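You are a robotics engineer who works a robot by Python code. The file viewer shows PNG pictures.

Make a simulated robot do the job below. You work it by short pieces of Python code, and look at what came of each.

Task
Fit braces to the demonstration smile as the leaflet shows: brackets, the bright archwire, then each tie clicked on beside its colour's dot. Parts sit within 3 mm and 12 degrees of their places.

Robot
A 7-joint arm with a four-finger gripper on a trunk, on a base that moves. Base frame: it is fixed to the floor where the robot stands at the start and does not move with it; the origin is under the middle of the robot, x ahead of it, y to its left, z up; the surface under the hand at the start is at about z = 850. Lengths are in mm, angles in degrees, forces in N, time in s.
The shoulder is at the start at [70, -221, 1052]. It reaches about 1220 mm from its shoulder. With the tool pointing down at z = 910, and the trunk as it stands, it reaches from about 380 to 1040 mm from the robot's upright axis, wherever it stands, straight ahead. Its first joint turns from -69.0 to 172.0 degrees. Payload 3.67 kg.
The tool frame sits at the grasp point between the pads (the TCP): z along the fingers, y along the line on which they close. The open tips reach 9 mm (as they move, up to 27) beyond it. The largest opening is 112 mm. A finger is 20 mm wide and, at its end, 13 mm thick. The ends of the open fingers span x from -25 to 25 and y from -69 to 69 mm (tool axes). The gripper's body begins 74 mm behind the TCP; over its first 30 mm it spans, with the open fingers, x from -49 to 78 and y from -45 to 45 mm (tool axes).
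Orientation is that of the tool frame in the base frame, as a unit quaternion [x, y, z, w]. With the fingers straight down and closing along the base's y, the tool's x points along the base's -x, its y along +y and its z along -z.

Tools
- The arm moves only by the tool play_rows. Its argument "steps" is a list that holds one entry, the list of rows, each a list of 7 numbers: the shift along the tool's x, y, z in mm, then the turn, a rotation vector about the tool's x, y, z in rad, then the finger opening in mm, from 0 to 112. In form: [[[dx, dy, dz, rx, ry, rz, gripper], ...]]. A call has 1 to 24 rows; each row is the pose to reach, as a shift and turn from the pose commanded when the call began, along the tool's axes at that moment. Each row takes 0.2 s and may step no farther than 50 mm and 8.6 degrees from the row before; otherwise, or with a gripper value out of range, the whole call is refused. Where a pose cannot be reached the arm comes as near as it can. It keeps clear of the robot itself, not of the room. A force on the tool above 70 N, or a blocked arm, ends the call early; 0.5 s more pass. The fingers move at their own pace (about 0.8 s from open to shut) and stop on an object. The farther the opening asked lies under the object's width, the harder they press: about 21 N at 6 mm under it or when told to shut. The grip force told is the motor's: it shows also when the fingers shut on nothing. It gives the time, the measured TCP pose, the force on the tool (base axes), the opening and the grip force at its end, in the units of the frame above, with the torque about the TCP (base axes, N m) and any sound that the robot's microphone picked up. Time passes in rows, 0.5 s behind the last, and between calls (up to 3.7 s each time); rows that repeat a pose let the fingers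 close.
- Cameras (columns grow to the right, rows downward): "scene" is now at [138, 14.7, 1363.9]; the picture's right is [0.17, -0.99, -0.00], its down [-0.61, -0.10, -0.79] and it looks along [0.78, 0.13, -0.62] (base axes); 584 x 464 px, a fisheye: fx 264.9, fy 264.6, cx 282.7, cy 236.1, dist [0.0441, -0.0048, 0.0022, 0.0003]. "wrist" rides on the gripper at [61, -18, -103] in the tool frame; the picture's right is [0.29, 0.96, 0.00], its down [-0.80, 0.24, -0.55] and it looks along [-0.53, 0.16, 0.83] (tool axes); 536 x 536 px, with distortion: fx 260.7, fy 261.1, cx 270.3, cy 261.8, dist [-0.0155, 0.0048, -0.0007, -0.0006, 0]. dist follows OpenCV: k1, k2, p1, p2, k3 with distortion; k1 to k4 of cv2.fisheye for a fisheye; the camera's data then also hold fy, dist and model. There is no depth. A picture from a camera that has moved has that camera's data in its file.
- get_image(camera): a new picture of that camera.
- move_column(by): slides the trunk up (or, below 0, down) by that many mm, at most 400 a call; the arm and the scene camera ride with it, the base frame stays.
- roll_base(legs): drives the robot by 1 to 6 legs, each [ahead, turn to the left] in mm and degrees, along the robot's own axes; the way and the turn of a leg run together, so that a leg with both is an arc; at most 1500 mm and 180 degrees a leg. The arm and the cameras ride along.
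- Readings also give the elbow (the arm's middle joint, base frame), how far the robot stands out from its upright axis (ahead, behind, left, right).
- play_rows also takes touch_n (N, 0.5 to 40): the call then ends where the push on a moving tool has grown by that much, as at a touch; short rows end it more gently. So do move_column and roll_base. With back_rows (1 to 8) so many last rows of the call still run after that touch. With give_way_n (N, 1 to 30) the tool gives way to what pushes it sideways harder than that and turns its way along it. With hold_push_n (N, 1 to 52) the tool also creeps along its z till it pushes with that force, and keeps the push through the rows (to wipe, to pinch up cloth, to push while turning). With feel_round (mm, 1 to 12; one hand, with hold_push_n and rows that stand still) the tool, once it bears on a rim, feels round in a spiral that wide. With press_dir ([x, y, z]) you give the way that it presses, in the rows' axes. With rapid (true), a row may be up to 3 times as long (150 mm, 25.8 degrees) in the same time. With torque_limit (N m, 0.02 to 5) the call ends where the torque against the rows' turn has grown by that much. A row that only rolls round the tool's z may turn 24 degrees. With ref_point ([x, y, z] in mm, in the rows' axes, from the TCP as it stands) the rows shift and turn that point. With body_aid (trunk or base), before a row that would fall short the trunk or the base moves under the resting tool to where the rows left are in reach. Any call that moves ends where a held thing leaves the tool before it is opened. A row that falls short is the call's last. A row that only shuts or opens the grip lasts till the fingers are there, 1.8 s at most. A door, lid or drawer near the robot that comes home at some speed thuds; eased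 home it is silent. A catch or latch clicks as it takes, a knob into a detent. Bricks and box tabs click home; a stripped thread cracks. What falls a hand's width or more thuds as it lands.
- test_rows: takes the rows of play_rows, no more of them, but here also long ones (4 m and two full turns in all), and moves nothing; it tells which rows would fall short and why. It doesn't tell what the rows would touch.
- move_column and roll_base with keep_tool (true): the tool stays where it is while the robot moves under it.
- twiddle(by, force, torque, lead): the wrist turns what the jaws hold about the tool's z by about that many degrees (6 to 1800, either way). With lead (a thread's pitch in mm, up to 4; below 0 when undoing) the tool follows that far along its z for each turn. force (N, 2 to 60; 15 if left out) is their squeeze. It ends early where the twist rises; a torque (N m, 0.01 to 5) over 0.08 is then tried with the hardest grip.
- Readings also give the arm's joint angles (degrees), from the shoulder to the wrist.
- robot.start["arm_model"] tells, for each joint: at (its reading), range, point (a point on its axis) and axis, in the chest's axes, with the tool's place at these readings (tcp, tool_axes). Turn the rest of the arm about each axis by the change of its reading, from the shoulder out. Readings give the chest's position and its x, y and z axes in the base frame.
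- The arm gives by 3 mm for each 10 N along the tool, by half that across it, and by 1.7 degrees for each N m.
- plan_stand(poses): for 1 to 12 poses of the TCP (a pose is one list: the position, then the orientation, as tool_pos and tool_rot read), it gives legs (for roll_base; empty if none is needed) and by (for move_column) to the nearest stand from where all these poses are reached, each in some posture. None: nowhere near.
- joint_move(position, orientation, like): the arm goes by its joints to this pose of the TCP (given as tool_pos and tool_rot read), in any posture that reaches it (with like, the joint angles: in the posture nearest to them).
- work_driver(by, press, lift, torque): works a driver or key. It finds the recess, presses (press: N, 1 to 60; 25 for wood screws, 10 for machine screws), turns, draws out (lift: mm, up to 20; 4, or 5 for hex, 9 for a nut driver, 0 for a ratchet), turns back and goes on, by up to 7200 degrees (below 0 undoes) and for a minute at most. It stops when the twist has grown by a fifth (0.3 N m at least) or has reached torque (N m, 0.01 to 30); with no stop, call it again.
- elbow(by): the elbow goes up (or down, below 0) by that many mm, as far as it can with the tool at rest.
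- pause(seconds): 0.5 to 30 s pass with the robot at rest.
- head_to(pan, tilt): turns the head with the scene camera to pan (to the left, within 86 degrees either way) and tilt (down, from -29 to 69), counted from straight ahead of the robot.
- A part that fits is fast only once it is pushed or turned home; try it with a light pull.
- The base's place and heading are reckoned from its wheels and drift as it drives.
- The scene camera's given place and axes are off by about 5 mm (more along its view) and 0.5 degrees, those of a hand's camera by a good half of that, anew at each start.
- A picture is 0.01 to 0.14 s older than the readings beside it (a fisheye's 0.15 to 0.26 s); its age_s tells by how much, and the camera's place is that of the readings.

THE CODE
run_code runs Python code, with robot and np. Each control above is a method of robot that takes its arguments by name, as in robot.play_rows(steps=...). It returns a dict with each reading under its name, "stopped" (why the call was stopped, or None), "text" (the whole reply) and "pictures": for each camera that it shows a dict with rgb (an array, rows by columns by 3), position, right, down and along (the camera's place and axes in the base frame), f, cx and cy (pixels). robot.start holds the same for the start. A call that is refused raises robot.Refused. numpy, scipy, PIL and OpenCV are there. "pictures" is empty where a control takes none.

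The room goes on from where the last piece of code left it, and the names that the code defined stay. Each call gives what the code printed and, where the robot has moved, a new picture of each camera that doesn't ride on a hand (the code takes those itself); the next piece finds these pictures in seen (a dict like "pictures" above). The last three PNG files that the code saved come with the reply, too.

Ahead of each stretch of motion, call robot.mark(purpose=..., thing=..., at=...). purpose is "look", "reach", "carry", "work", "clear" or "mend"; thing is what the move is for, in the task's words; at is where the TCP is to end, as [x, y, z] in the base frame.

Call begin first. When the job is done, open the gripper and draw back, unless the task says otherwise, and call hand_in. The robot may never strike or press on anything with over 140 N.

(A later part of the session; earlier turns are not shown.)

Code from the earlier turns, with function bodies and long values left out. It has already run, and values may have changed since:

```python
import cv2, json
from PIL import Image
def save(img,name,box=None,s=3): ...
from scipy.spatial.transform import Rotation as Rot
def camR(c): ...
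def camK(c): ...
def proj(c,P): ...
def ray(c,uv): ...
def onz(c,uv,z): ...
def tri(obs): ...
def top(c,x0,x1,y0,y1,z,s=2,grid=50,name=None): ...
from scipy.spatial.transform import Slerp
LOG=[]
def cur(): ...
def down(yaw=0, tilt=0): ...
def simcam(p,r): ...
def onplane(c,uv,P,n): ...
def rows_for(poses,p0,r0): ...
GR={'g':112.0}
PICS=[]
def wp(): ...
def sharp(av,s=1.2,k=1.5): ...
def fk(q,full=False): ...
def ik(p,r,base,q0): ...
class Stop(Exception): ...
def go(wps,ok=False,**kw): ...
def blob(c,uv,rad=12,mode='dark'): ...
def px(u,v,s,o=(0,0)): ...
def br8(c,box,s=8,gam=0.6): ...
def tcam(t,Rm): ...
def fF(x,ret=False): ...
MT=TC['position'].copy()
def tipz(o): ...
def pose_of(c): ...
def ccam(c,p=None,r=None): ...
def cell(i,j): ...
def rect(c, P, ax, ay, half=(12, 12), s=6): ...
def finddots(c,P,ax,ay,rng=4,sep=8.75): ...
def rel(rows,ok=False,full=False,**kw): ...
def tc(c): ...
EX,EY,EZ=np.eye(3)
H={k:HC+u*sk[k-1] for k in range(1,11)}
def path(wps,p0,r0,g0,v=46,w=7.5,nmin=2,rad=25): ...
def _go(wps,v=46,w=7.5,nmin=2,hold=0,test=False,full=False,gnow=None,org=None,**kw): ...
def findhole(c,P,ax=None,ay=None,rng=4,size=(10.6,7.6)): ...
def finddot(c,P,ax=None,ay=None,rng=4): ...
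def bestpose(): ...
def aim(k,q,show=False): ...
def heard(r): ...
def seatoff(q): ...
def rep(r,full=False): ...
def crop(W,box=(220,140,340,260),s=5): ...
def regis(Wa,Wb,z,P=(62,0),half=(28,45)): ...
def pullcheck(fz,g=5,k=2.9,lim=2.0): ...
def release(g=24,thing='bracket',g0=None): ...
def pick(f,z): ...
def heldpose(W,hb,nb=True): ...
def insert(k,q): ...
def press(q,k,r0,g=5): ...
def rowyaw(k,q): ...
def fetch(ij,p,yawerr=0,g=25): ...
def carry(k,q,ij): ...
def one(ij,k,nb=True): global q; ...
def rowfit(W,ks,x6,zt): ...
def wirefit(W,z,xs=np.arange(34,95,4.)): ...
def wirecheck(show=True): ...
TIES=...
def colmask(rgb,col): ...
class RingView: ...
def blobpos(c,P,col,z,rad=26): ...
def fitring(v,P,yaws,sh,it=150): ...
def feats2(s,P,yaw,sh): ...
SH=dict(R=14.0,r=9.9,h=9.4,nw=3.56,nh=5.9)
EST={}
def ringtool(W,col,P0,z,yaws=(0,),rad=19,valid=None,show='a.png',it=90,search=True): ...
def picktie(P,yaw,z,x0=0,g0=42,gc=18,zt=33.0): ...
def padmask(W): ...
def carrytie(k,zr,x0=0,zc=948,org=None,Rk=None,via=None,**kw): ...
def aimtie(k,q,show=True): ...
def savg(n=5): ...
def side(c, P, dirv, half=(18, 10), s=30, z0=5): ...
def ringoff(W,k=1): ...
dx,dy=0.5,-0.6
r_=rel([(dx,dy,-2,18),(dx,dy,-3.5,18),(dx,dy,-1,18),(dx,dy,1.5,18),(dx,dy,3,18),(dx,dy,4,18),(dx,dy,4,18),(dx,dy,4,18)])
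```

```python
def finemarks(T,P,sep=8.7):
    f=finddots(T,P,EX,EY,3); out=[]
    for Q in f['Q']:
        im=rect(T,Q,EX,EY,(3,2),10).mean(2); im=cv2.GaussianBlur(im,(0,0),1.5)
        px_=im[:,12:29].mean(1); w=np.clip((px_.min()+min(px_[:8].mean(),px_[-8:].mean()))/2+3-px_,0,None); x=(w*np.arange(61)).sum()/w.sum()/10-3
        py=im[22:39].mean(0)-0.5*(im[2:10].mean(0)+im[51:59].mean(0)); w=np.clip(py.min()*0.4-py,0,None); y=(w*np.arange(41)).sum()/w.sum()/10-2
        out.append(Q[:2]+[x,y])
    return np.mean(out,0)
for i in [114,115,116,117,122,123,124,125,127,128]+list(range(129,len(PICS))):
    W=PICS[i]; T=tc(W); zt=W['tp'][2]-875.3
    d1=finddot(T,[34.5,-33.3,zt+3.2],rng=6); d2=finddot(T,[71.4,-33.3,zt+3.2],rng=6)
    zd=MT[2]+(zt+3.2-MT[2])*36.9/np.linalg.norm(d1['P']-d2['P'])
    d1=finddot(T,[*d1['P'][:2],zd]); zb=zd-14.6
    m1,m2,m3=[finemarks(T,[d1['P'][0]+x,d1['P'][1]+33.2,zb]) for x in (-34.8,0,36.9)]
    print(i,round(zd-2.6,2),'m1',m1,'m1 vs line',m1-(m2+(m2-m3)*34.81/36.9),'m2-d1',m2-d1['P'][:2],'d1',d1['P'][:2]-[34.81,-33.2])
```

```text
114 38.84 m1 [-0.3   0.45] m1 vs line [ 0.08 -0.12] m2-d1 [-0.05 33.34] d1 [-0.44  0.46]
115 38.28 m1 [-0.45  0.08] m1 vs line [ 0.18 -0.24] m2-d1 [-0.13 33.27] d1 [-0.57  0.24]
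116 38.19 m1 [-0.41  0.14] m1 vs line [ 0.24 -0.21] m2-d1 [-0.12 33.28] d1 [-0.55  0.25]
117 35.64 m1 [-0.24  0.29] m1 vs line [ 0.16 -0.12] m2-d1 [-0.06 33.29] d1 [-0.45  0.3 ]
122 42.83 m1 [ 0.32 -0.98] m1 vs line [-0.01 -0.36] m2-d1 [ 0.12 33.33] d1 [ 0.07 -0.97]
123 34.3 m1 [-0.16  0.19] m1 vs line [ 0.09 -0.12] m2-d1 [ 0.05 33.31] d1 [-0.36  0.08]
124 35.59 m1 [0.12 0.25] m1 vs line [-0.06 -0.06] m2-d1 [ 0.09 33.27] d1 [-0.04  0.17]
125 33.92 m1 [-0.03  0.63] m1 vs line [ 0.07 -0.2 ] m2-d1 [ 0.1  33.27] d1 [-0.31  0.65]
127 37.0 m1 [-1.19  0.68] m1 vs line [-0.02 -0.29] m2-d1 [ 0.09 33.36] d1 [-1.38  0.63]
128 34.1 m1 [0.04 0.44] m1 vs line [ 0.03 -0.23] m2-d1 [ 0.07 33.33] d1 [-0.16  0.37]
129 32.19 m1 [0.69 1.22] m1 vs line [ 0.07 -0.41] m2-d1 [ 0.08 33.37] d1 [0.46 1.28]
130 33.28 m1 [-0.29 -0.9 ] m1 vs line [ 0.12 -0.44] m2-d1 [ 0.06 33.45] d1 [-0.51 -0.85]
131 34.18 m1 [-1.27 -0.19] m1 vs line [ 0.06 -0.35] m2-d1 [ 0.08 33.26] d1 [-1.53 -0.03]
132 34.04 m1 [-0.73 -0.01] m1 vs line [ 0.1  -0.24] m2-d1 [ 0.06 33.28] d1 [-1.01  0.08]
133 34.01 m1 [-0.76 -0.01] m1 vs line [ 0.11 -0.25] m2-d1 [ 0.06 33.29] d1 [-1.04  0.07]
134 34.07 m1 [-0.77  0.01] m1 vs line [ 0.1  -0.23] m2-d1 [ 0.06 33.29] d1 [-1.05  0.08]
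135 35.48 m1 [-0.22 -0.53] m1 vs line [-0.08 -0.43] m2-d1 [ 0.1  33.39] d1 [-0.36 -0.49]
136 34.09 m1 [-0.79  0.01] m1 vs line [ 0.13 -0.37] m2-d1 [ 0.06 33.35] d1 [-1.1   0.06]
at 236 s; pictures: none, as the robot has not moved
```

```python
import inspect
Sx=savg(3); Image.fromarray(np.clip(Sx['rgb'],0,255).astype(np.uint8)).resize((1168,928),Image.LANCZOS).save('a.png')
last=None
for L in LOG:
    if 'elbow' in L:
        p=np.array(L['tool_pos'])
        if last is None or np.linalg.norm(p-last)>60:
            rr_=Rot.from_quat(L['tool_rot']); xx=rr_.apply([-1,0,0])
            print(L['clock'],L['tool_pos'],round(np.degrees(np.arctan2(xx[1],xx[0]))),L['elbow'],L['joint angles'],L['robot x, y, heading'],L['stands out'][3]); last=p
print(robot.start['arm_model'])
```

```text
2.6 [828.5, -306.5, 1022.3] -7 [329.9, -227.5, 1502.6] [154.2, 0.1, -7.2, 116.4, -4.0, 17.2, 6.6] [2.8, -2.0, 0.1] 381.0
4.2 [755.6, -263.7, 1041.8] 12 [254.0, -336.9, 1526.1] [162.8, 13.0, 0.9, 118.1, -16.9, -7.6, -2.7] [2.8, -2.0, 0.1] 410.0
6.3 [950.5, 45.7, 1041.8] 32 [508.8, -200.3, 1523.5] [162.8, 13.1, 0.9, 118.0, -16.9, -7.6, -2.7] [147.2, 26.3, 20.6] 411.0
9.0 [667.0, 92.7, 983.2] 83 [472.0, -194.8, 1539.9] [166.1, 12.6, 21.8, 132.1, -25.5, -41.8, -24.1] [147.0, 26.2, 20.6] 403.0
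10.7 [683.8, 267.2, 981.6] 83 [518.0, -56.6, 1512.3] [155.5, 0.8, 32.9, 115.5, -19.0, -45.7, -18.6] [147.0, 26.2, 20.6] 302.0
12.8 [663.2, 481.0, 967.5] 83 [537.8, 89.8, 1441.9] [144.1, -13.6, 42.2, 91.6, -17.9, -54.2, -9.7] [147.0, 26.2, 20.7] 303.0
15.9 [647.1, 486.5, 891.0] 82 [560.3, 116.3, 1406.6] [138.6, -15.0, 43.0, 93.9, -24.3, -48.4, -3.0] [147.0, 26.2, 20.6] 304.0
19.1 [649.8, 45.5, 923.9] 82 [519.2, -235.1, 1518.2] [162.4, 18.2, 19.5, 138.9, -40.1, -36.7, -12.8] [147.0, 26.2, 20.6] 457.0
34.9 [696.0, 479.7, 909.1] 82 [585.4, 95.9, 1401.2] [137.0, -12.3, 41.7, 90.3, -25.4, -52.1, -6.3] [147.0, 26.2, 20.6] 301.0
39.5 [652.2, 66.6, 915.9] 82 [529.4, -210.8, 1511.0] [160.2, 16.1, 21.3, 137.5, -39.2, -35.4, -12.3] [147.0, 26.2, 20.6] 436.0
74.3 [750.1, 468.1, 908.5] 82 [609.6, 87.8, 1384.4] [134.2, -10.2, 39.4, 86.4, -26.3, -54.0, -10.2] [147.0, 26.2, 20.7] 300.0
79.0 [654.7, 105.9, 918.8] 82 [538.1, -175.0, 1512.9] [157.9, 13.1, 24.9, 134.5, -36.6, -35.6, -10.8] [147.0, 26.2, 20.6] 407.0
108.6 [656.3, 535.7, 912.4] 83 [573.7, 132.9, 1385.6] [135.3, -16.3, 45.7, 85.3, -26.7, -54.8, -1.7] [147.0, 26.2, 20.7] 305.0
113.2 [663.4, 144.1, 917.8] 82 [570.1, -170.0, 1493.2] [153.4, 14.2, 30.2, 130.8, -40.8, -38.8, -5.1] [147.0, 26.2, 20.6] 416.0
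120.1 [708.4, 530.0, 911.4] 82 [606.1, 117.9, 1365.3] [131.8, -13.7, 44.6, 81.4, -29.0, -57.3, -4.0] [147.0, 26.2, 20.7] 303.0
124.6 [661.4, 178.7, 919.7] 82 [572.8, -143.9, 1489.9] [151.9, 11.7, 33.1, 127.9, -38.6, -40.1, -3.6] [147.0, 26.2, 20.6] 394.0
131.1 [753.9, 521.2, 908.7] 82 [623.4, 110.3, 1348.7] [129.3, -12.3, 42.9, 78.0, -29.8, -58.8, -7.1] [147.0, 26.2, 20.6] 301.0
135.4 [674.1, 226.8, 921.6] 82 [585.3, -110.0, 1480.3] [148.9, 8.5, 35.7, 122.2, -36.9, -41.9, -3.5] [147.0, 26.2, 20.6] 366.0
143.9 [659.5, 587.3, 912.4] 82 [603.0, 151.9, 1334.1] [128.0, -16.8, 51.8, 76.4, -35.3, -61.6, 3.8] [147.0, 26.2, 20.7] 305.0
148.1 [679.0, 265.1, 917.0] 82 [627.1, -101.2, 1454.0] [143.2, 9.9, 41.9, 118.1, -43.4, -46.7, 3.7] [147.0, 26.2, 20.6] 375.0
154.9 [711.8, 580.3, 912.2] 82 [625.0, 144.5, 1316.5] [125.2, -15.3, 50.0, 72.2, -36.1, -63.8, -0.4] [147.0, 26.2, 20.6] 304.0
159.2 [683.5, 298.9, 920.3] 82 [632.8, -78.3, 1435.9] [141.2, 7.7, 43.8, 114.0, -42.8, -48.7, 4.0] [147.0, 26.2, 20.6] 355.0
164.6 [764.3, 574.2, 911.3] 81 [643.5, 139.0, 1300.8] [122.4, -13.9, 48.7, 67.1, -36.5, -66.3, -4.3] [147.0, 26.2, 20.6] 303.0
168.6 [685.9, 336.1, 919.9] 81 [637.2, -47.7, 1429.8] [139.3, 4.9, 45.3, 109.6, -41.4, -49.9, 4.2] [147.0, 26.2, 20.6] 329.0
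174.8 [816.5, 565.1, 913.5] 82 [659.1, 135.9, 1281.8] [120.1, -13.1, 47.0, 61.9, -36.7, -68.7, -8.7] [147.0, 26.2, 20.7] 302.0
178.8 [692.6, 368.7, 918.0] 82 [634.8, -18.8, 1417.6] [137.7, 2.0, 46.1, 105.2, -40.2, -51.2, 3.2] [147.0, 26.2, 20.6] 307.0
184.3 [812.7, 179.5, 923.0] 82 [666.1, -194.7, 1412.2] [140.2, 21.3, 35.5, 111.1, -47.8, -53.5, -9.3] [147.0, 26.2, 20.6] 481.0
188.4 [670.2, 203.2, 937.3] 82 [611.8, -163.8, 1465.4] [147.4, 15.9, 40.0, 124.4, -45.0, -47.4, 2.9] [147.0, 26.2, 20.6] 430.0
198.2 [881.9, 487.0, 904.6] 53 [677.0, 88.5, 1303.6] [122.7, -8.0, 39.3, 66.6, -31.4, -64.6, 11.5] [147.0, 26.2, 20.7] 300.0
202.3 [689.7, 357.3, 927.8] 82 [630.0, -28.8, 1429.2] [139.1, 3.1, 45.8, 106.9, -39.7, -50.6, 2.8] [147.0, 26.2, 20.6] 312.0
{'at': [164.98, 3.55, 0.76, 99.43, -3.98, -65.62, 1.46], 'range': [[-66.0, 170.0], [-23.0, 147.0], [-147.0, 147.0], [2.0, 144.0], [-164.0, 164.0], [-115.0, 115.0], [-172.0, 172.0]], 'point': [[69.8, -135.9, 0.1], [69.8, -221.2, 0.2], [110.2, -230.8, 150.6], [239.6, -252.7, 492.0], [394.6, -251.3, 461.9], [691.8, -243.8, 327.2], [691.8, -243.8, 272.2]], 'axis': [[0.0, -1.0, 0.0003], [0.9659, -0.0001, -0.259], [0.2585, -0.0616, 0.964], [0.0033, 0.998, 0.0629], [0.9106, 0.023, -0.4126], [0.0254, -0.9997, 0.0003], [0.0002, -0.0003, -1.0]], 'slides': [False, False, False, False, False, False, False], 'tcp': [691.8, -243.9, 105.7], 'tool_axes': [[-1.0, 0.0, -0.0002], [0.0, 1.0, -0.0003], [0.0002, -0.0003, -1.0]]}
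at 236 s; pictures: a.png
```

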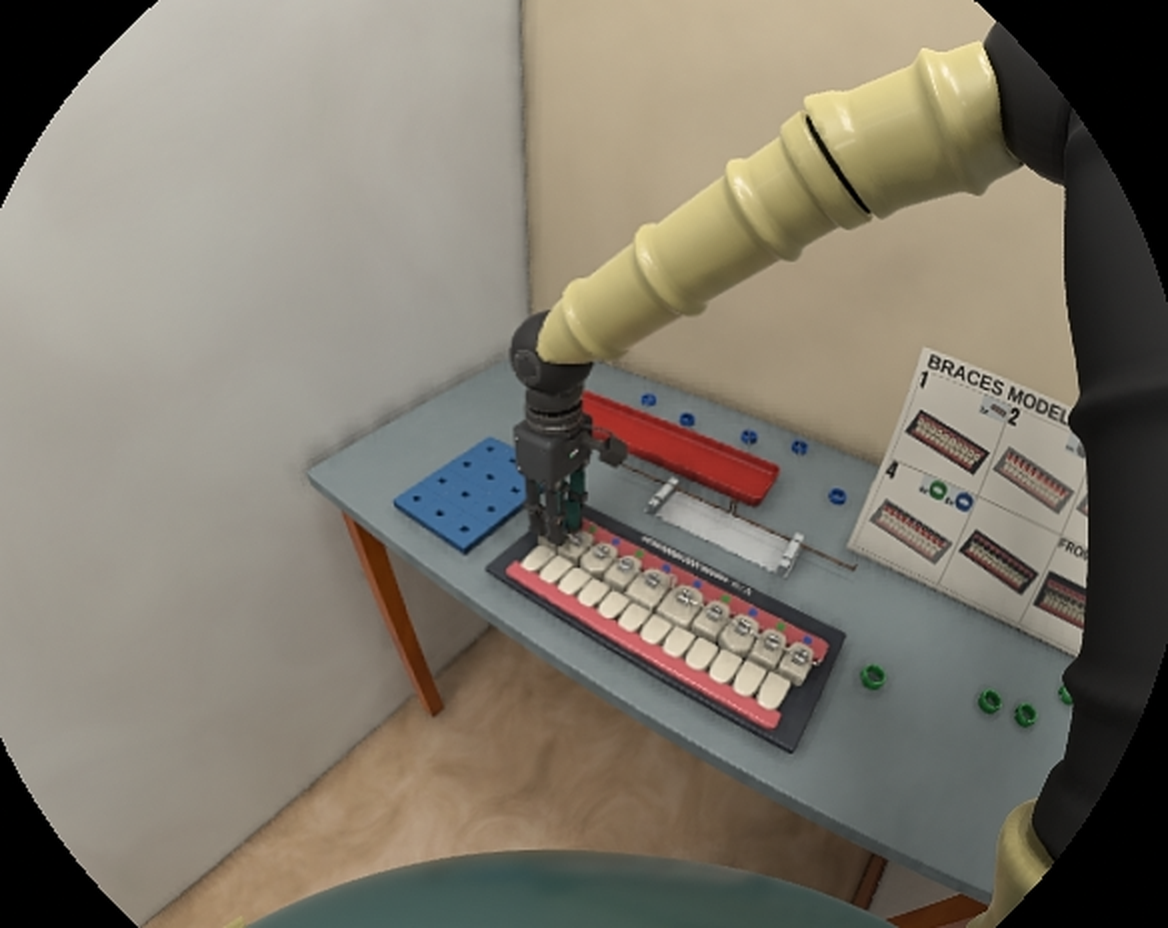

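```python
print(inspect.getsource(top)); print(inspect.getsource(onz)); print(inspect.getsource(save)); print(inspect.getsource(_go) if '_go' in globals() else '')
for uv in [(778,463),(585,392),(757,497),(700,432)]:
    print(uv,onz(Sx,np.array(uv)/2-0.25,875))
save(Sx['rgb'],'a.png',(280,160,480,300),6)
```

```text
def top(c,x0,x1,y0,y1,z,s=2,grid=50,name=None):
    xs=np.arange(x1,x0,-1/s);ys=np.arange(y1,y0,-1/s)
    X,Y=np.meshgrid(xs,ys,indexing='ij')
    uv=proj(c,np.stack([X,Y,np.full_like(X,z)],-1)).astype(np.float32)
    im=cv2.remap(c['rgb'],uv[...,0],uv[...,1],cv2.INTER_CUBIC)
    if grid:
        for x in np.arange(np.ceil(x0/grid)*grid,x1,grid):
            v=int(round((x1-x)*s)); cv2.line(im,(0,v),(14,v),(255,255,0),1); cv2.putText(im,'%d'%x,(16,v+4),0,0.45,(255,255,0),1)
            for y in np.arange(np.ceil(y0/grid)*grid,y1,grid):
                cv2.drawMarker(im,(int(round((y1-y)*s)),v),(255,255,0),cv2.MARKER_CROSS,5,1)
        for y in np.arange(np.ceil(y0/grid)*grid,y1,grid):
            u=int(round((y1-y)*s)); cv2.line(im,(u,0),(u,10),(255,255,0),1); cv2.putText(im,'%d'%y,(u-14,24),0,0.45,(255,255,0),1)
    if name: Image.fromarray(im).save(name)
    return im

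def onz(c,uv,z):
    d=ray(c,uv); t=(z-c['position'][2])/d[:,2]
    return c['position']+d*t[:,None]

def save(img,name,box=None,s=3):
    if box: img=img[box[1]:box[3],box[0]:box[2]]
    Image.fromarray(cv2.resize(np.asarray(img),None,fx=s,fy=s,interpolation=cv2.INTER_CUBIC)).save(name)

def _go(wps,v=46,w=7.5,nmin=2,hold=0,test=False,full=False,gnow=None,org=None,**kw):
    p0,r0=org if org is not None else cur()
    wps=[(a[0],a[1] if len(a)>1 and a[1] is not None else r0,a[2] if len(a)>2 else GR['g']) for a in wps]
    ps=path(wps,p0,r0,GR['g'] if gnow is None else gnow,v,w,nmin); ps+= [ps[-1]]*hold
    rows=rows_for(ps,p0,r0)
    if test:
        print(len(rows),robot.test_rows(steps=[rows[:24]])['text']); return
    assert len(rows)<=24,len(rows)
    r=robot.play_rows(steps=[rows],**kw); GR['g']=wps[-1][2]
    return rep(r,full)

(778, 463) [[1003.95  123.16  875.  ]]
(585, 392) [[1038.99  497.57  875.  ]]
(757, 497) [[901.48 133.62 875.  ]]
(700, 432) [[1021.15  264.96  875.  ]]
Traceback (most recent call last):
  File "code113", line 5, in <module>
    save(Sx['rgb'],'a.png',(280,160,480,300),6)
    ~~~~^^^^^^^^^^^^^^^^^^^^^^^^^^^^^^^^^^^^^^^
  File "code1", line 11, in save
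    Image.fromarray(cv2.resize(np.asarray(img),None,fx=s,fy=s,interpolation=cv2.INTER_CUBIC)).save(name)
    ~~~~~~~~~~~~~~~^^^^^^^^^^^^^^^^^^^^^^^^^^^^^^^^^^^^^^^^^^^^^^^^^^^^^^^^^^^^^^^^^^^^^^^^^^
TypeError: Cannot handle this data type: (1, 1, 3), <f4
at 236 s; pictures: none, as the robot has not moved
```

```python
TIES.update(B2=(1098,396),B3=(1072,307),B4=(1076,190),B5=(1092,100),B6=(988,16),G1=(676,-78),G2=(699,-238),G3=(697,-293),G4=(753,-368))
def totie(name,yaw,x0=0,zh=908,zc=952,g=42,tilt=0,via=None,org=None,P=None,**kw):
    p,r=org if org is not None else cur()
    Rk=down(yaw,tilt); P=TIES[name] if P is None else P
    tg=np.array([P[0],P[1],zh],float)-x0*down(yaw).apply([1,0,0])
    robot.mark(purpose='reach',thing=('blue' if name[0]=='B' else 'green')+' tie',at=[round(float(tg[0]),1),round(float(tg[1]),1),883.5])
    d=tg-p; d[2]=0; u=d/np.linalg.norm(d)
    b=p+u*20; b[2]=zc; c=tg-u*35; c[2]=zc-6
    sl=Slerp([0,1],Rot.concatenate([r,Rk]))
    wps=[(p+[0,0,24],r,GR['g']),(b,sl(0.06),g)]+(via or [])+[(c,Rk,g),(tg,Rk,g)]
    r_=go(wps,org=(p,r),**kw)
    if r_ and heard(r_): raise Stop(heard(r_))
    return r_
release(36,'blue tie')
r=totie('B4',14,zh=910)
print(r['elbow'],r['joint angles'])
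W=wp(); save(W['rgb'],'a.png',None,2)
```

```text
t 237.1 p [690.9, 353.2, 908.5] F [-0.36, 0.17, 0.16] open 36.4 grip 0.1  
t 240.6 p [1075.8, 188.4, 905.6] F [0.0, 0.6, 0.9] open 42.5 grip 0.1  
[724.8, -69.9, 1328.8] [126.6, 9.5, 20.4, 70.5, -24.8, -61.3, 24.2]
at 241 s; pictures: scene, a.png
```

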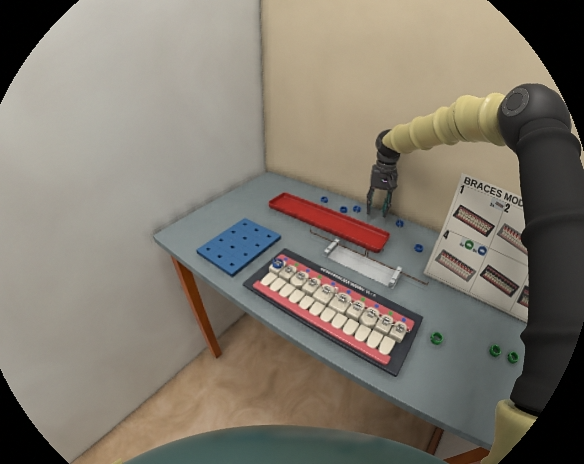

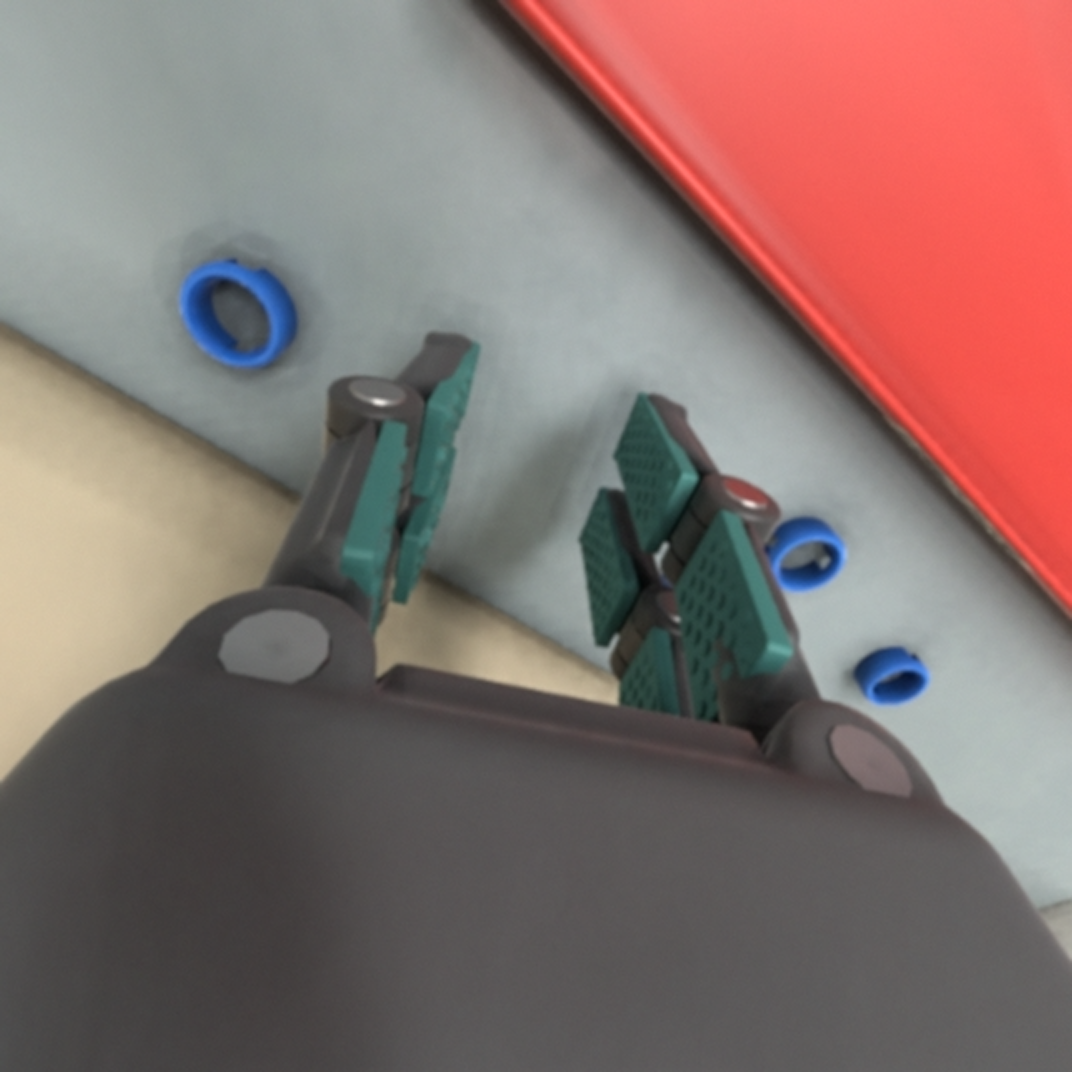

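```python
print(r['text'])
Sy=savg(4)
def sv(c,name,box,s): save(np.clip(c['rgb'],0,255).astype(np.uint8),name,box,s)
sv(Sx,'a.png',(290,160,450,270),7); sv(Sy,'b.png',(290,160,450,270),7)
def blobs(c,col,box=None,th=0.5,z=856):
    m=colmask(c['rgb'],col)>th
    n,lab,st,ce=cv2.connectedComponentsWithStats(m.astype(np.uint8)); out=[]
    for k in range(1,n):
        if st[k,4]<8: continue
        uv=st[k,:2]+(st[k,2:4]-1)/2
        if box and not(box[0]<uv[0]<box[2] and box[1]<uv[1]<box[3]): continue
        out.append((uv,int(st[k,4]),onz(c,uv,z)[0].round(1)))
    return out
for c in (Sx,Sy):
    for b in blobs(c,'B',(300,180,440,260)): print(b)
    print()
W=wp(); Cw=ccam(W)
for b in blobs(Cw,'B'): print(b)
save(W['rgb'],'c.png',(260,180,500,380),4)
```

```text
clock: 240.6
tool_pos: [1075.8, 188.4, 905.6]
tool_rot: [-0.124, 0.992, 0.002, -0.002]
contact_force: [0.0, 0.6, 0.9]
ft_torque: [0.02, -0.03, 0.01]
opening: 42.5
grip_force: 0.1
joint angles: [126.6, 9.5, 20.4, 70.5, -24.8, -61.3, 24.2]
elbow: [724.8, -69.9, 1328.8]
joints allow a turn about the tool's z of: [180.0, -210.0]
trunk travel left (down, up): [-499.0, 341.0]
robot x, y, heading: [147.0, 26.2, 20.6]
stands out: [986.0, 280.0, 300.0, 377.0]
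chest position: [150.0, 26.4, 1050.5]
chest axes: [[0.9358, 0.3526, -0.0001], [-0.3526, 0.9358, 0.0003], [0.0002, -0.0002, 1.0]]
head pan, tilt: [9.8, 38.1]
stops so far: 1
(array([324. , 199.5]), 25, array([1106.6,  395.4,  856. ]))
(array([343., 209.]), 26, array([1080.1,  308.1,  856. ]))
(array([374., 218.]), 25, array([1083.8,  190.5,  856. ]))
(array([397., 223.]), 12, array([1098.8,  107.4,  856. ]))
(array([401. , 223.5]), 11, array([1103.9,   93.3,  856. ]))
(array([418., 248.]), 36, array([994.7,  16.1, 856. ]))

(array([323.5, 199. ]), 18, array([1107.5,  398. ,  856. ]))
(array([343.5, 209. ]), 26, array([1079.6,  306.2,  856. ]))
(array([356.5, 208. ]), 23, array([1112.7,  266.2,  856. ]))
(array([397.5, 223. ]), 10, array([1098.3,  105.8,  856. ]))
(array([401., 223.]), 10, array([1105.6,   94. ,  856. ]))
(array([418., 248.]), 38, array([993.4,  16.4, 856. ]))

(array([119., 156.]), 1594, array([1090.5,   99.5,  856. ]))
(array([402. , 276.5]), 750, array([1069.2,  303. ,  856. ]))
(array([446. , 337.5]), 709, array([1097.9,  389.9,  856. ]))
at 241 s; pictures: a.png, b.png, c.png
```

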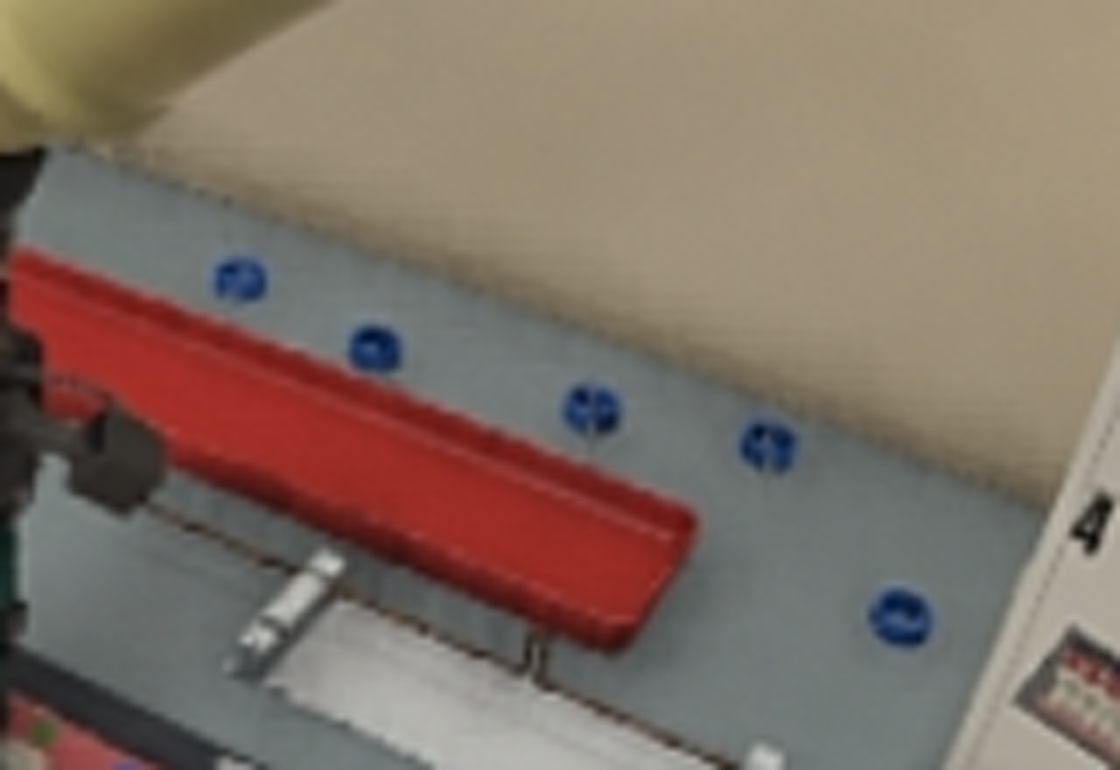

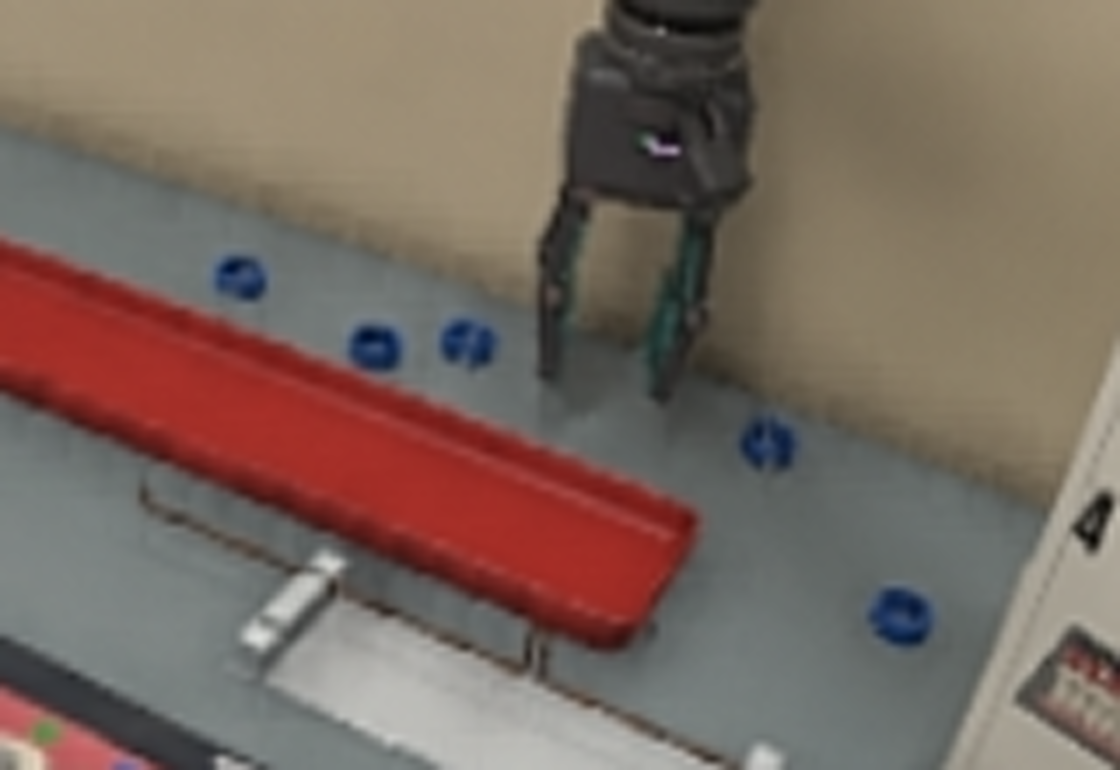

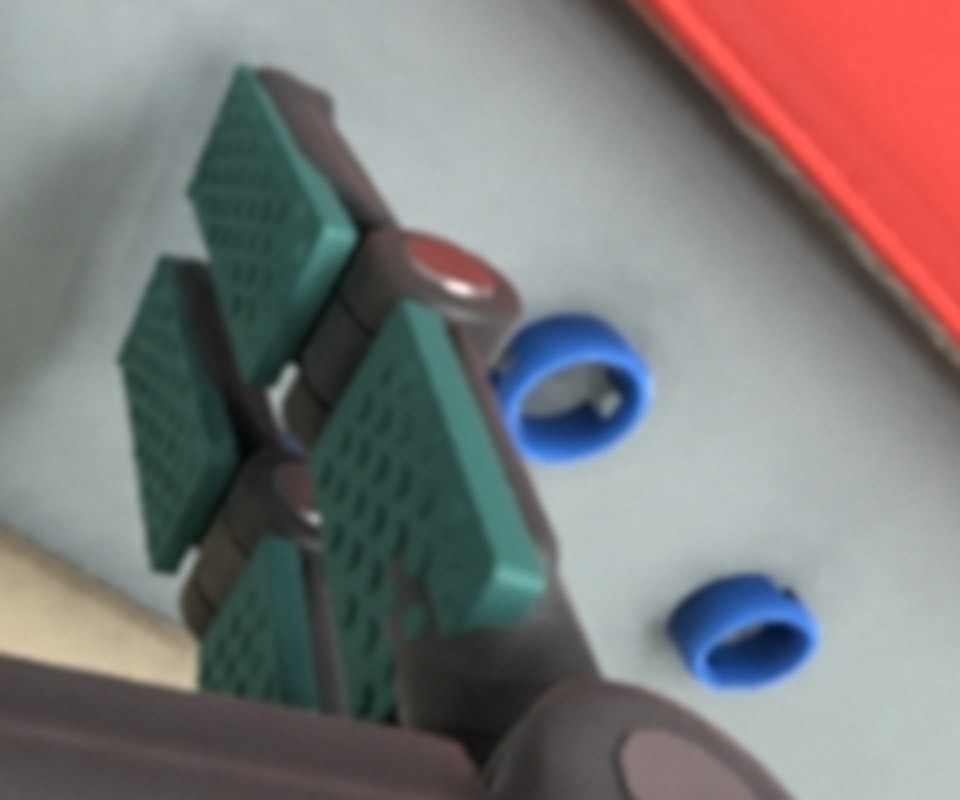

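```python
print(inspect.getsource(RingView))
WB=W
print(onz(Cw,np.array([(0,325),(150,408),(300,495),(425,572),(615,675),(1040,908)])/2-0.25,850.5).round(1))
print('tray',onz(Cw,np.array([(510,0),(700,205),(880,400),(1070,605)])/2-0.25,870).round(1))
```

```text
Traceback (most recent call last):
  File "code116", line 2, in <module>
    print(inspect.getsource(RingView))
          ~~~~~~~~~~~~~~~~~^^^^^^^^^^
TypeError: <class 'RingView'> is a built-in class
at 241 s; pictures: none, as the robot has not moved
```

```python
WB=W
print(onz(Cw,np.array([(0,325),(150,408),(300,495),(425,572),(615,675),(1040,908)])/2-0.25,850.5).round(1))
print('tray',onz(Cw,np.array([(510,0),(700,205),(880,400),(1070,605)])/2-0.25,870).round(1))
```

```text
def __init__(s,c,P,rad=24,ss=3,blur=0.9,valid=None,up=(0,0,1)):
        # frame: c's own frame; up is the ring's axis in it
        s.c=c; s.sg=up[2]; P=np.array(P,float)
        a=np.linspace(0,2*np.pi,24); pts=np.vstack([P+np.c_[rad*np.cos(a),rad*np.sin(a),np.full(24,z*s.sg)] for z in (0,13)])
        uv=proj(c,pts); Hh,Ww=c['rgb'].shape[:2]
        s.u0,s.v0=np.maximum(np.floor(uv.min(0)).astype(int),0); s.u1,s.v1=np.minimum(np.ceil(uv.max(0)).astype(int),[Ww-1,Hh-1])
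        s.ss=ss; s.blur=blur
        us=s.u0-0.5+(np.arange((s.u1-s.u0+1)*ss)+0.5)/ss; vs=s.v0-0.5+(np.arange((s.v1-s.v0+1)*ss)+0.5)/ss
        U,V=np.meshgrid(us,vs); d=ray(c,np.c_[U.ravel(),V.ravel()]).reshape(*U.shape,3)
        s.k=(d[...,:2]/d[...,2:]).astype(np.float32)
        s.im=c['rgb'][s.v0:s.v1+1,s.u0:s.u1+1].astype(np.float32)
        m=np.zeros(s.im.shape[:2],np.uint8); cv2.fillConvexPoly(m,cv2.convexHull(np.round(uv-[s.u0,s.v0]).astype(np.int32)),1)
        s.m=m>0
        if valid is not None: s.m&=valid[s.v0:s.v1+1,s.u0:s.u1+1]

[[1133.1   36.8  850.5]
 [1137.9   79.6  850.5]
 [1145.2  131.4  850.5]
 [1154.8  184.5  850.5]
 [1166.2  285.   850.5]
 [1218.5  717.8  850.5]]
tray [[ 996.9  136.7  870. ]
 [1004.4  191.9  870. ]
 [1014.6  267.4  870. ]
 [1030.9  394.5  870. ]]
at 241 s; pictures: none, as the robot has not moved
```

```python
def ringbase(C,P0,yaws=range(0,180,15),valid=None,rad=19,z=850.5):
    P=np.array([P0[0],P0[1],z]); v=RingView(C,P,rad,ss=3,blur=0.9,valid=valid)
    P,yaw,c_=fitring(v,P,list(yaws),SH,90)
    cs=[v.cost(P,yaw+d,SH) for d in (-20,-6,0,6,20,90)]
    print('ring',P,'yaw',round(yaw,1),'cost',np.round(cs,1)); return P,yaw,v.show(P,yaw,SH,300)
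val=np.ones((536,536),bool); mm=np.zeros((536,536),np.uint8)
cv2.fillPoly(mm,[np.array([(340,230),(392,250),(384,272),(400,318),(410,350),(340,350)])],1); val=mm==0
ims=[]
for nm_,P0 in [('B5',(1090.5,99.5)),('B3',(1069,303)),('B2',(1098,390))]:
    P,yaw,im=ringbase(Cw,P0,valid=val); ims.append(im); EST[nm_]=(P,yaw)
P,yaw,im=ringbase(Sy,(1112,266)); ims.append(im)
P,yaw,im=ringbase(Sx,(1083,190)); ims.append(im)
Image.fromarray(np.hstack(ims)).save('a.png')
```

```text
ring [1090.98   99.79  850.5 ] yaw 11.9 cost [101.2  70.4  64.9  69.3  77.6  94.3]
ring [1070.47  303.45  850.5 ] yaw 99.2 cost [145.9  90.2  81.5  86.4 103.9 117.4]
ring [1099.23  391.05  850.5 ] yaw 6.0 cost [ 93.9  86.   84.1  86.6 108.8 121.1]
ring [1112.13  265.98  850.5 ] yaw -0.0 cost [28.1 23.6 16.3 16.8 20.2 20. ]
ring [1085.05  190.19  850.5 ] yaw 16.8 cost [29.3 23.4 21.1 23.  30.3 23.2]
at 241 s; pictures: a.png
```

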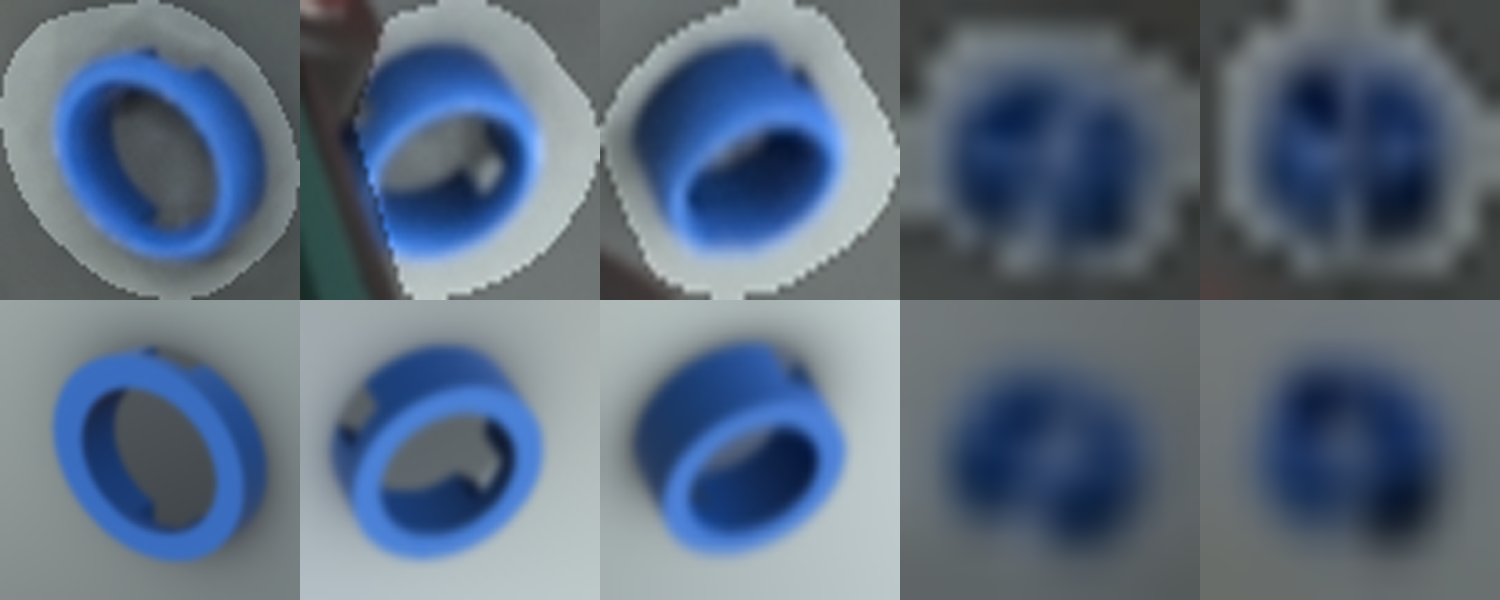

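```python
Sz=savg(8); g=Sz['rgb']
sv(Sz,'a.png',(130,120,330,400),4)
# corner line between the walls: colour step (R-B)
q=g[...,0]-g[...,2]; cp=[]
for v_ in range(20,165,12):
    row=cv2.GaussianBlur(q,(0,0),0.7)[v_,250:280]; mid=(row[:5].mean()+row[-5:].mean())/2; i=np.nonzero(row>mid)[0][0]; u_=250+i-1+(mid-row[i-1])/(row[i]-row[i-1]); cp.append((u_,v_))
d=ray(Sz,np.array(cp)); print(np.degrees(np.arctan2(d[:,1],d[:,0])).round(2))
# floor line of the left wall
fp=[]
for u_ in range(90,200,12):
    v0=int(458-(u_-75)*0.86); col=cv2.GaussianBlur(q,(0,0),0.7)[v0-14:min(v0+14,464),u_]; mid=(col[:4].mean()+col[-4:].mean())/2; i=np.nonzero(col>mid)[0][0]; fp.append((u_,v0-14+i-0.5))
F_=onz(Sz,np.array(fp),0); print(F_.round(0)); print(Sz['position'])
```

```text
[34.5  34.46 34.39 34.36 34.4  34.44 34.42 34.42 34.35 34.34 34.41 34.35 34.35]
[[-206.  927.    0.]
 [-116.  916.    0.]
 [ -27.  905.    0.]
 [  60.  893.    0.]
 [ 150.  886.    0.]
 [ 236.  874.    0.]
 [ 322.  861.    0.]
 [ 408.  848.    0.]
 [ 500.  838.    0.]
 [ 588.  824.    0.]]
[ 272.8   88.6 1362.4]
at 241 s; pictures: a.png
```

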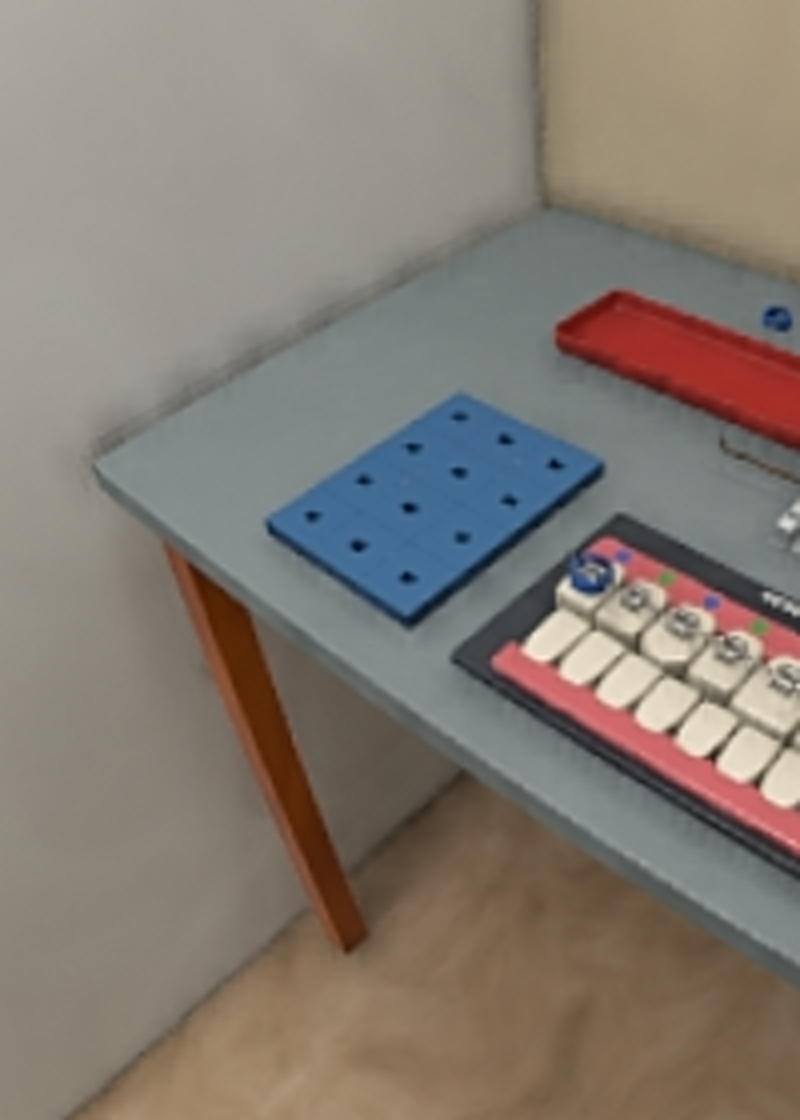

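```python
Tw=tc(W)
uv=np.array([(0,785),(80,708),(150,668),(380,688),(560,716),(750,748),(850,778),(948,808),(1010,875),(1070,960)])/2-0.25
for z_ in (-74,-80): print(onz(Tw,uv,z_).round(1)[:,:2].tolist())
sv(Sx,'a.png',(235,140,335,290),7); sv(Sz,'b.png',(335,110,435,240),8)
```

```text
[[-9.0, -58.5], [8.5, -47.3], [16.6, -40.1], [19.9, -19.9], [20.7, -2.6], [21.2, 17.9], [19.2, 31.3], [16.9, 46.3], [4.8, 66.9], [-18.5, 101.7]]
[[4.4, -50.6], [18.6, -41.6], [25.1, -35.7], [27.8, -19.3], [28.5, -5.3], [28.8, 11.3], [27.3, 22.2], [25.4, 34.4], [15.6, 51.1], [-3.3, 79.3]]
at 241 s; pictures: a.png, b.png
```

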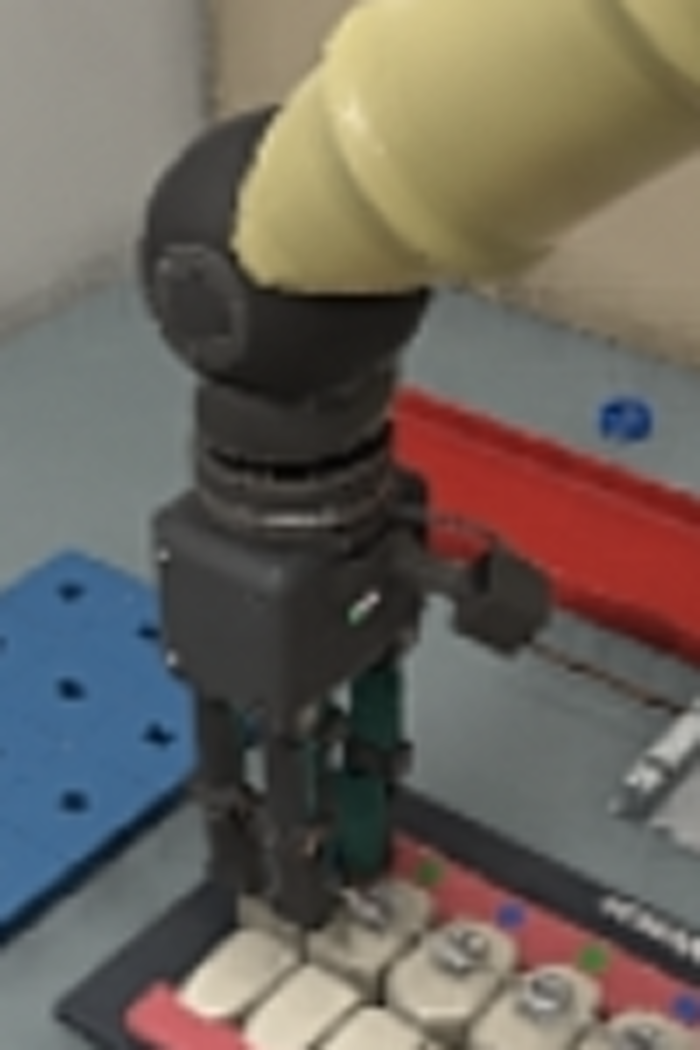

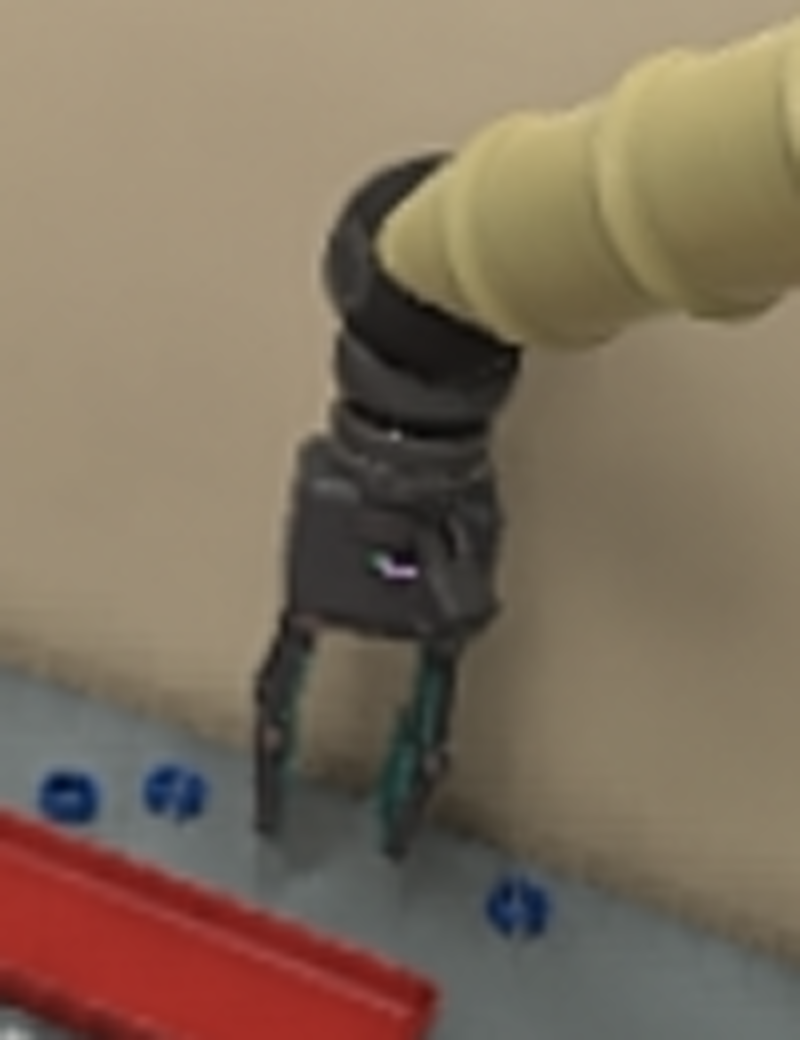

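```python
for L in LOG[-22:]: print(L['clock'],L['tool_pos'],L.get('mean force',L['contact_force']),L['opening'],L.get('heard',''),(L['stopped'] or '')[:30])
n=len(PICS)
for i in range(n-16,n): print(i,PICS[i]['tp'],PICS[i]['open'])
```

```text
213.9 [691.7, 352.7, 922.3] [-0.2, -0.5, 0.4] 17.1  
215.3 [689.5, 353.3, 916.8] [0.6, 0.1, 1.0] 17.1  stopped in row 5: the force on
216.6 [689.7, 353.4, 916.4] [-2.63, -2.72, 23.22] 17.1  
217.5 [691.6, 353.6, 916.7] [-0.93, -2.0, 34.39] 17.1  
218.6 [691.2, 354.2, 917.8] [0.1, 0.1, 0.0] 34.4  
219.5 [690.9, 353.7, 908.7] [0.2, -0.2, 0.0] 34.4  
220.7 [691.1, 353.9, 908.7] [0.14, -0.17, 0.08] 26.1  
222.1 [692.5, 354.1, 911.2] [-0.8, 0.1, -0.1] 26.1  stopped in row 5: the force on
224.0 [691.8, 352.8, 907.8] [-1.63, 1.53, 10.03] 26.1  
225.1 [690.5, 352.4, 921.1] [0.2, -0.3, -0.1] 26.1  
226.4 [691.5, 352.1, 910.6] [-0.7, 0.4, -0.2] 26.1  
227.9 [691.3, 351.8, 909.9] [-1.01, -1.09, 12.46] 26.1  
228.7 [693.4, 353.8, 906.8] [-0.6, -0.8, 0.6] 36.4 pop, snap 
229.4 [690.7, 353.7, 907.9] [0.6, 1.1, 0.0] 33.4  
229.9 [691.0, 353.0, 908.7] [0.0, 0.7, 0.1] 33.4  
231.1 [691.2, 353.5, 908.6] [-1.03, -0.01, 0.42] 26.2  
232.0 [691.2, 353.5, 908.6] [-0.4, -0.04, 7.27] 25.9  
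233.3 [691.2, 353.4, 908.7] [-1.15, 0.56, 0.42] 25.9  
234.4 [691.4, 352.6, 910.0] [0.58, -1.39, 0.3] 25.9 pop 
236.1 [690.7, 353.3, 908.7] [-0.42, 0.62, 5.94] 25.9 snap 
237.1 [690.9, 353.2, 908.5] [-0.36, 0.17, 0.16] 36.4  
240.6 [1075.8, 188.4, 905.6] [0.0, 0.6, 0.9] 42.5  
123 [690.9 353.7 908.7] 34.4
124 [692.5 354.1 911.2] 26.1
125 [691.8 352.8 907.8] 26.1
126 [690.5 352.4 921.1] 26.1
127 [691.5 352.1 910.6] 26.1
128 [691.3 351.8 909.9] 26.1
129 [693.4 353.8 906.8] 36.4
130 [690.7 353.7 907.9] 33.4
131 [691.  353.  908.7] 33.4
132 [691.2 353.5 908.6] 26.2
133 [691.2 353.5 908.6] 25.9
134 [691.2 353.4 908.7] 25.9
135 [691.4 352.6 910. ] 25.9
136 [690.7 353.3 908.7] 25.9
137 [1075.8  188.4  905.6] 42.5
138 [1075.8  188.4  905.6] 42.5
at 241 s; pictures: none, as the robot has not moved
```

```python
ims=[]
for i in (118,119,120,126,127,136):
    im=cv2.resize(PICS[i]['rgb'][110:310,200:350],None,fx=3,fy=3,interpolation=cv2.INTER_CUBIC); cv2.putText(im,'%d z%.1f'%(i,PICS[i]['tp'][2]),(5,20),0,0.7,(255,255,0),2); ims.append(im)
Image.fromarray(np.vstack([np.hstack(ims[:3]),np.hstack(ims[3:])])).save('a.png')
for i in range(108,123): print(i,PICS[i]['tp'],PICS[i]['open'])
for L in LOG[-34:-22]: print(L['clock'],L['tool_pos'],L.get('mean force',L['contact_force']),L['opening'],L.get('heard',''),(L['stopped'] or '')[:30])
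save(PICS[126]['rgb'],'b.png',None,2)
```

```text
108 [881.9 487.  904.6] 41.9
109 [881.3 488.  885.1] 26.2
110 [689.7 357.3 927.8] 26.2
111 [689.6 358.3 926.8] 26.2
112 [690.3 356.  929.9] 26.2
113 [692.6 354.  929.2] 26.2
114 [692.7 351.7 914.2] 26.2
115 [692.4 351.5 913.8] 26.2
116 [691.3 352.1 913.8] 26.2
117 [691.1 353.1 909.9] 26.2
118 [691.7 352.7 922.3] 17.1
119 [689.5 353.3 916.8] 17.1
120 [689.7 353.4 916.4] 17.1
121 [691.6 353.6 916.7] 17.1
122 [691.2 354.2 917.8] 34.4
195.0 [669.3, 201.8, 918.6] [-0.2, 0.2, 0.3] 16.1  
198.2 [881.9, 487.0, 904.6] [-0.1, -0.7, -0.7] 41.9  
199.8 [881.3, 488.0, 885.1] [-0.16, 0.04, 0.59] 26.2  
202.3 [689.7, 357.3, 927.8] [0.9, 1.1, 5.6] 26.2  
203.0 [689.6, 358.3, 926.8] [0.56, 0.76, 4.61] 26.2  
205.2 [690.3, 356.0, 929.9] [0.1, 0.1, -0.5] 26.2  
205.8 [692.6, 354.0, 929.2] [0.5, 0.0, 0.5] 26.2  
208.0 [692.7, 351.7, 914.2] [0.2, -0.1, 0.9] 26.2  stopped in row 8: the force on
209.1 [692.4, 351.5, 913.8] [1.97, 1.48, 12.04] 26.2  
210.0 [691.3, 352.1, 913.8] [0.14, -0.35, 16.66] 26.2  
211.2 [691.1, 353.1, 909.9] [-0.25, -0.98, 19.08] 26.2  
212.5 [692.4, 353.9, 907.5] [-0.7, 0.1, 0.1] 33.2
at 241 s; pictures: a.png, b.png
```

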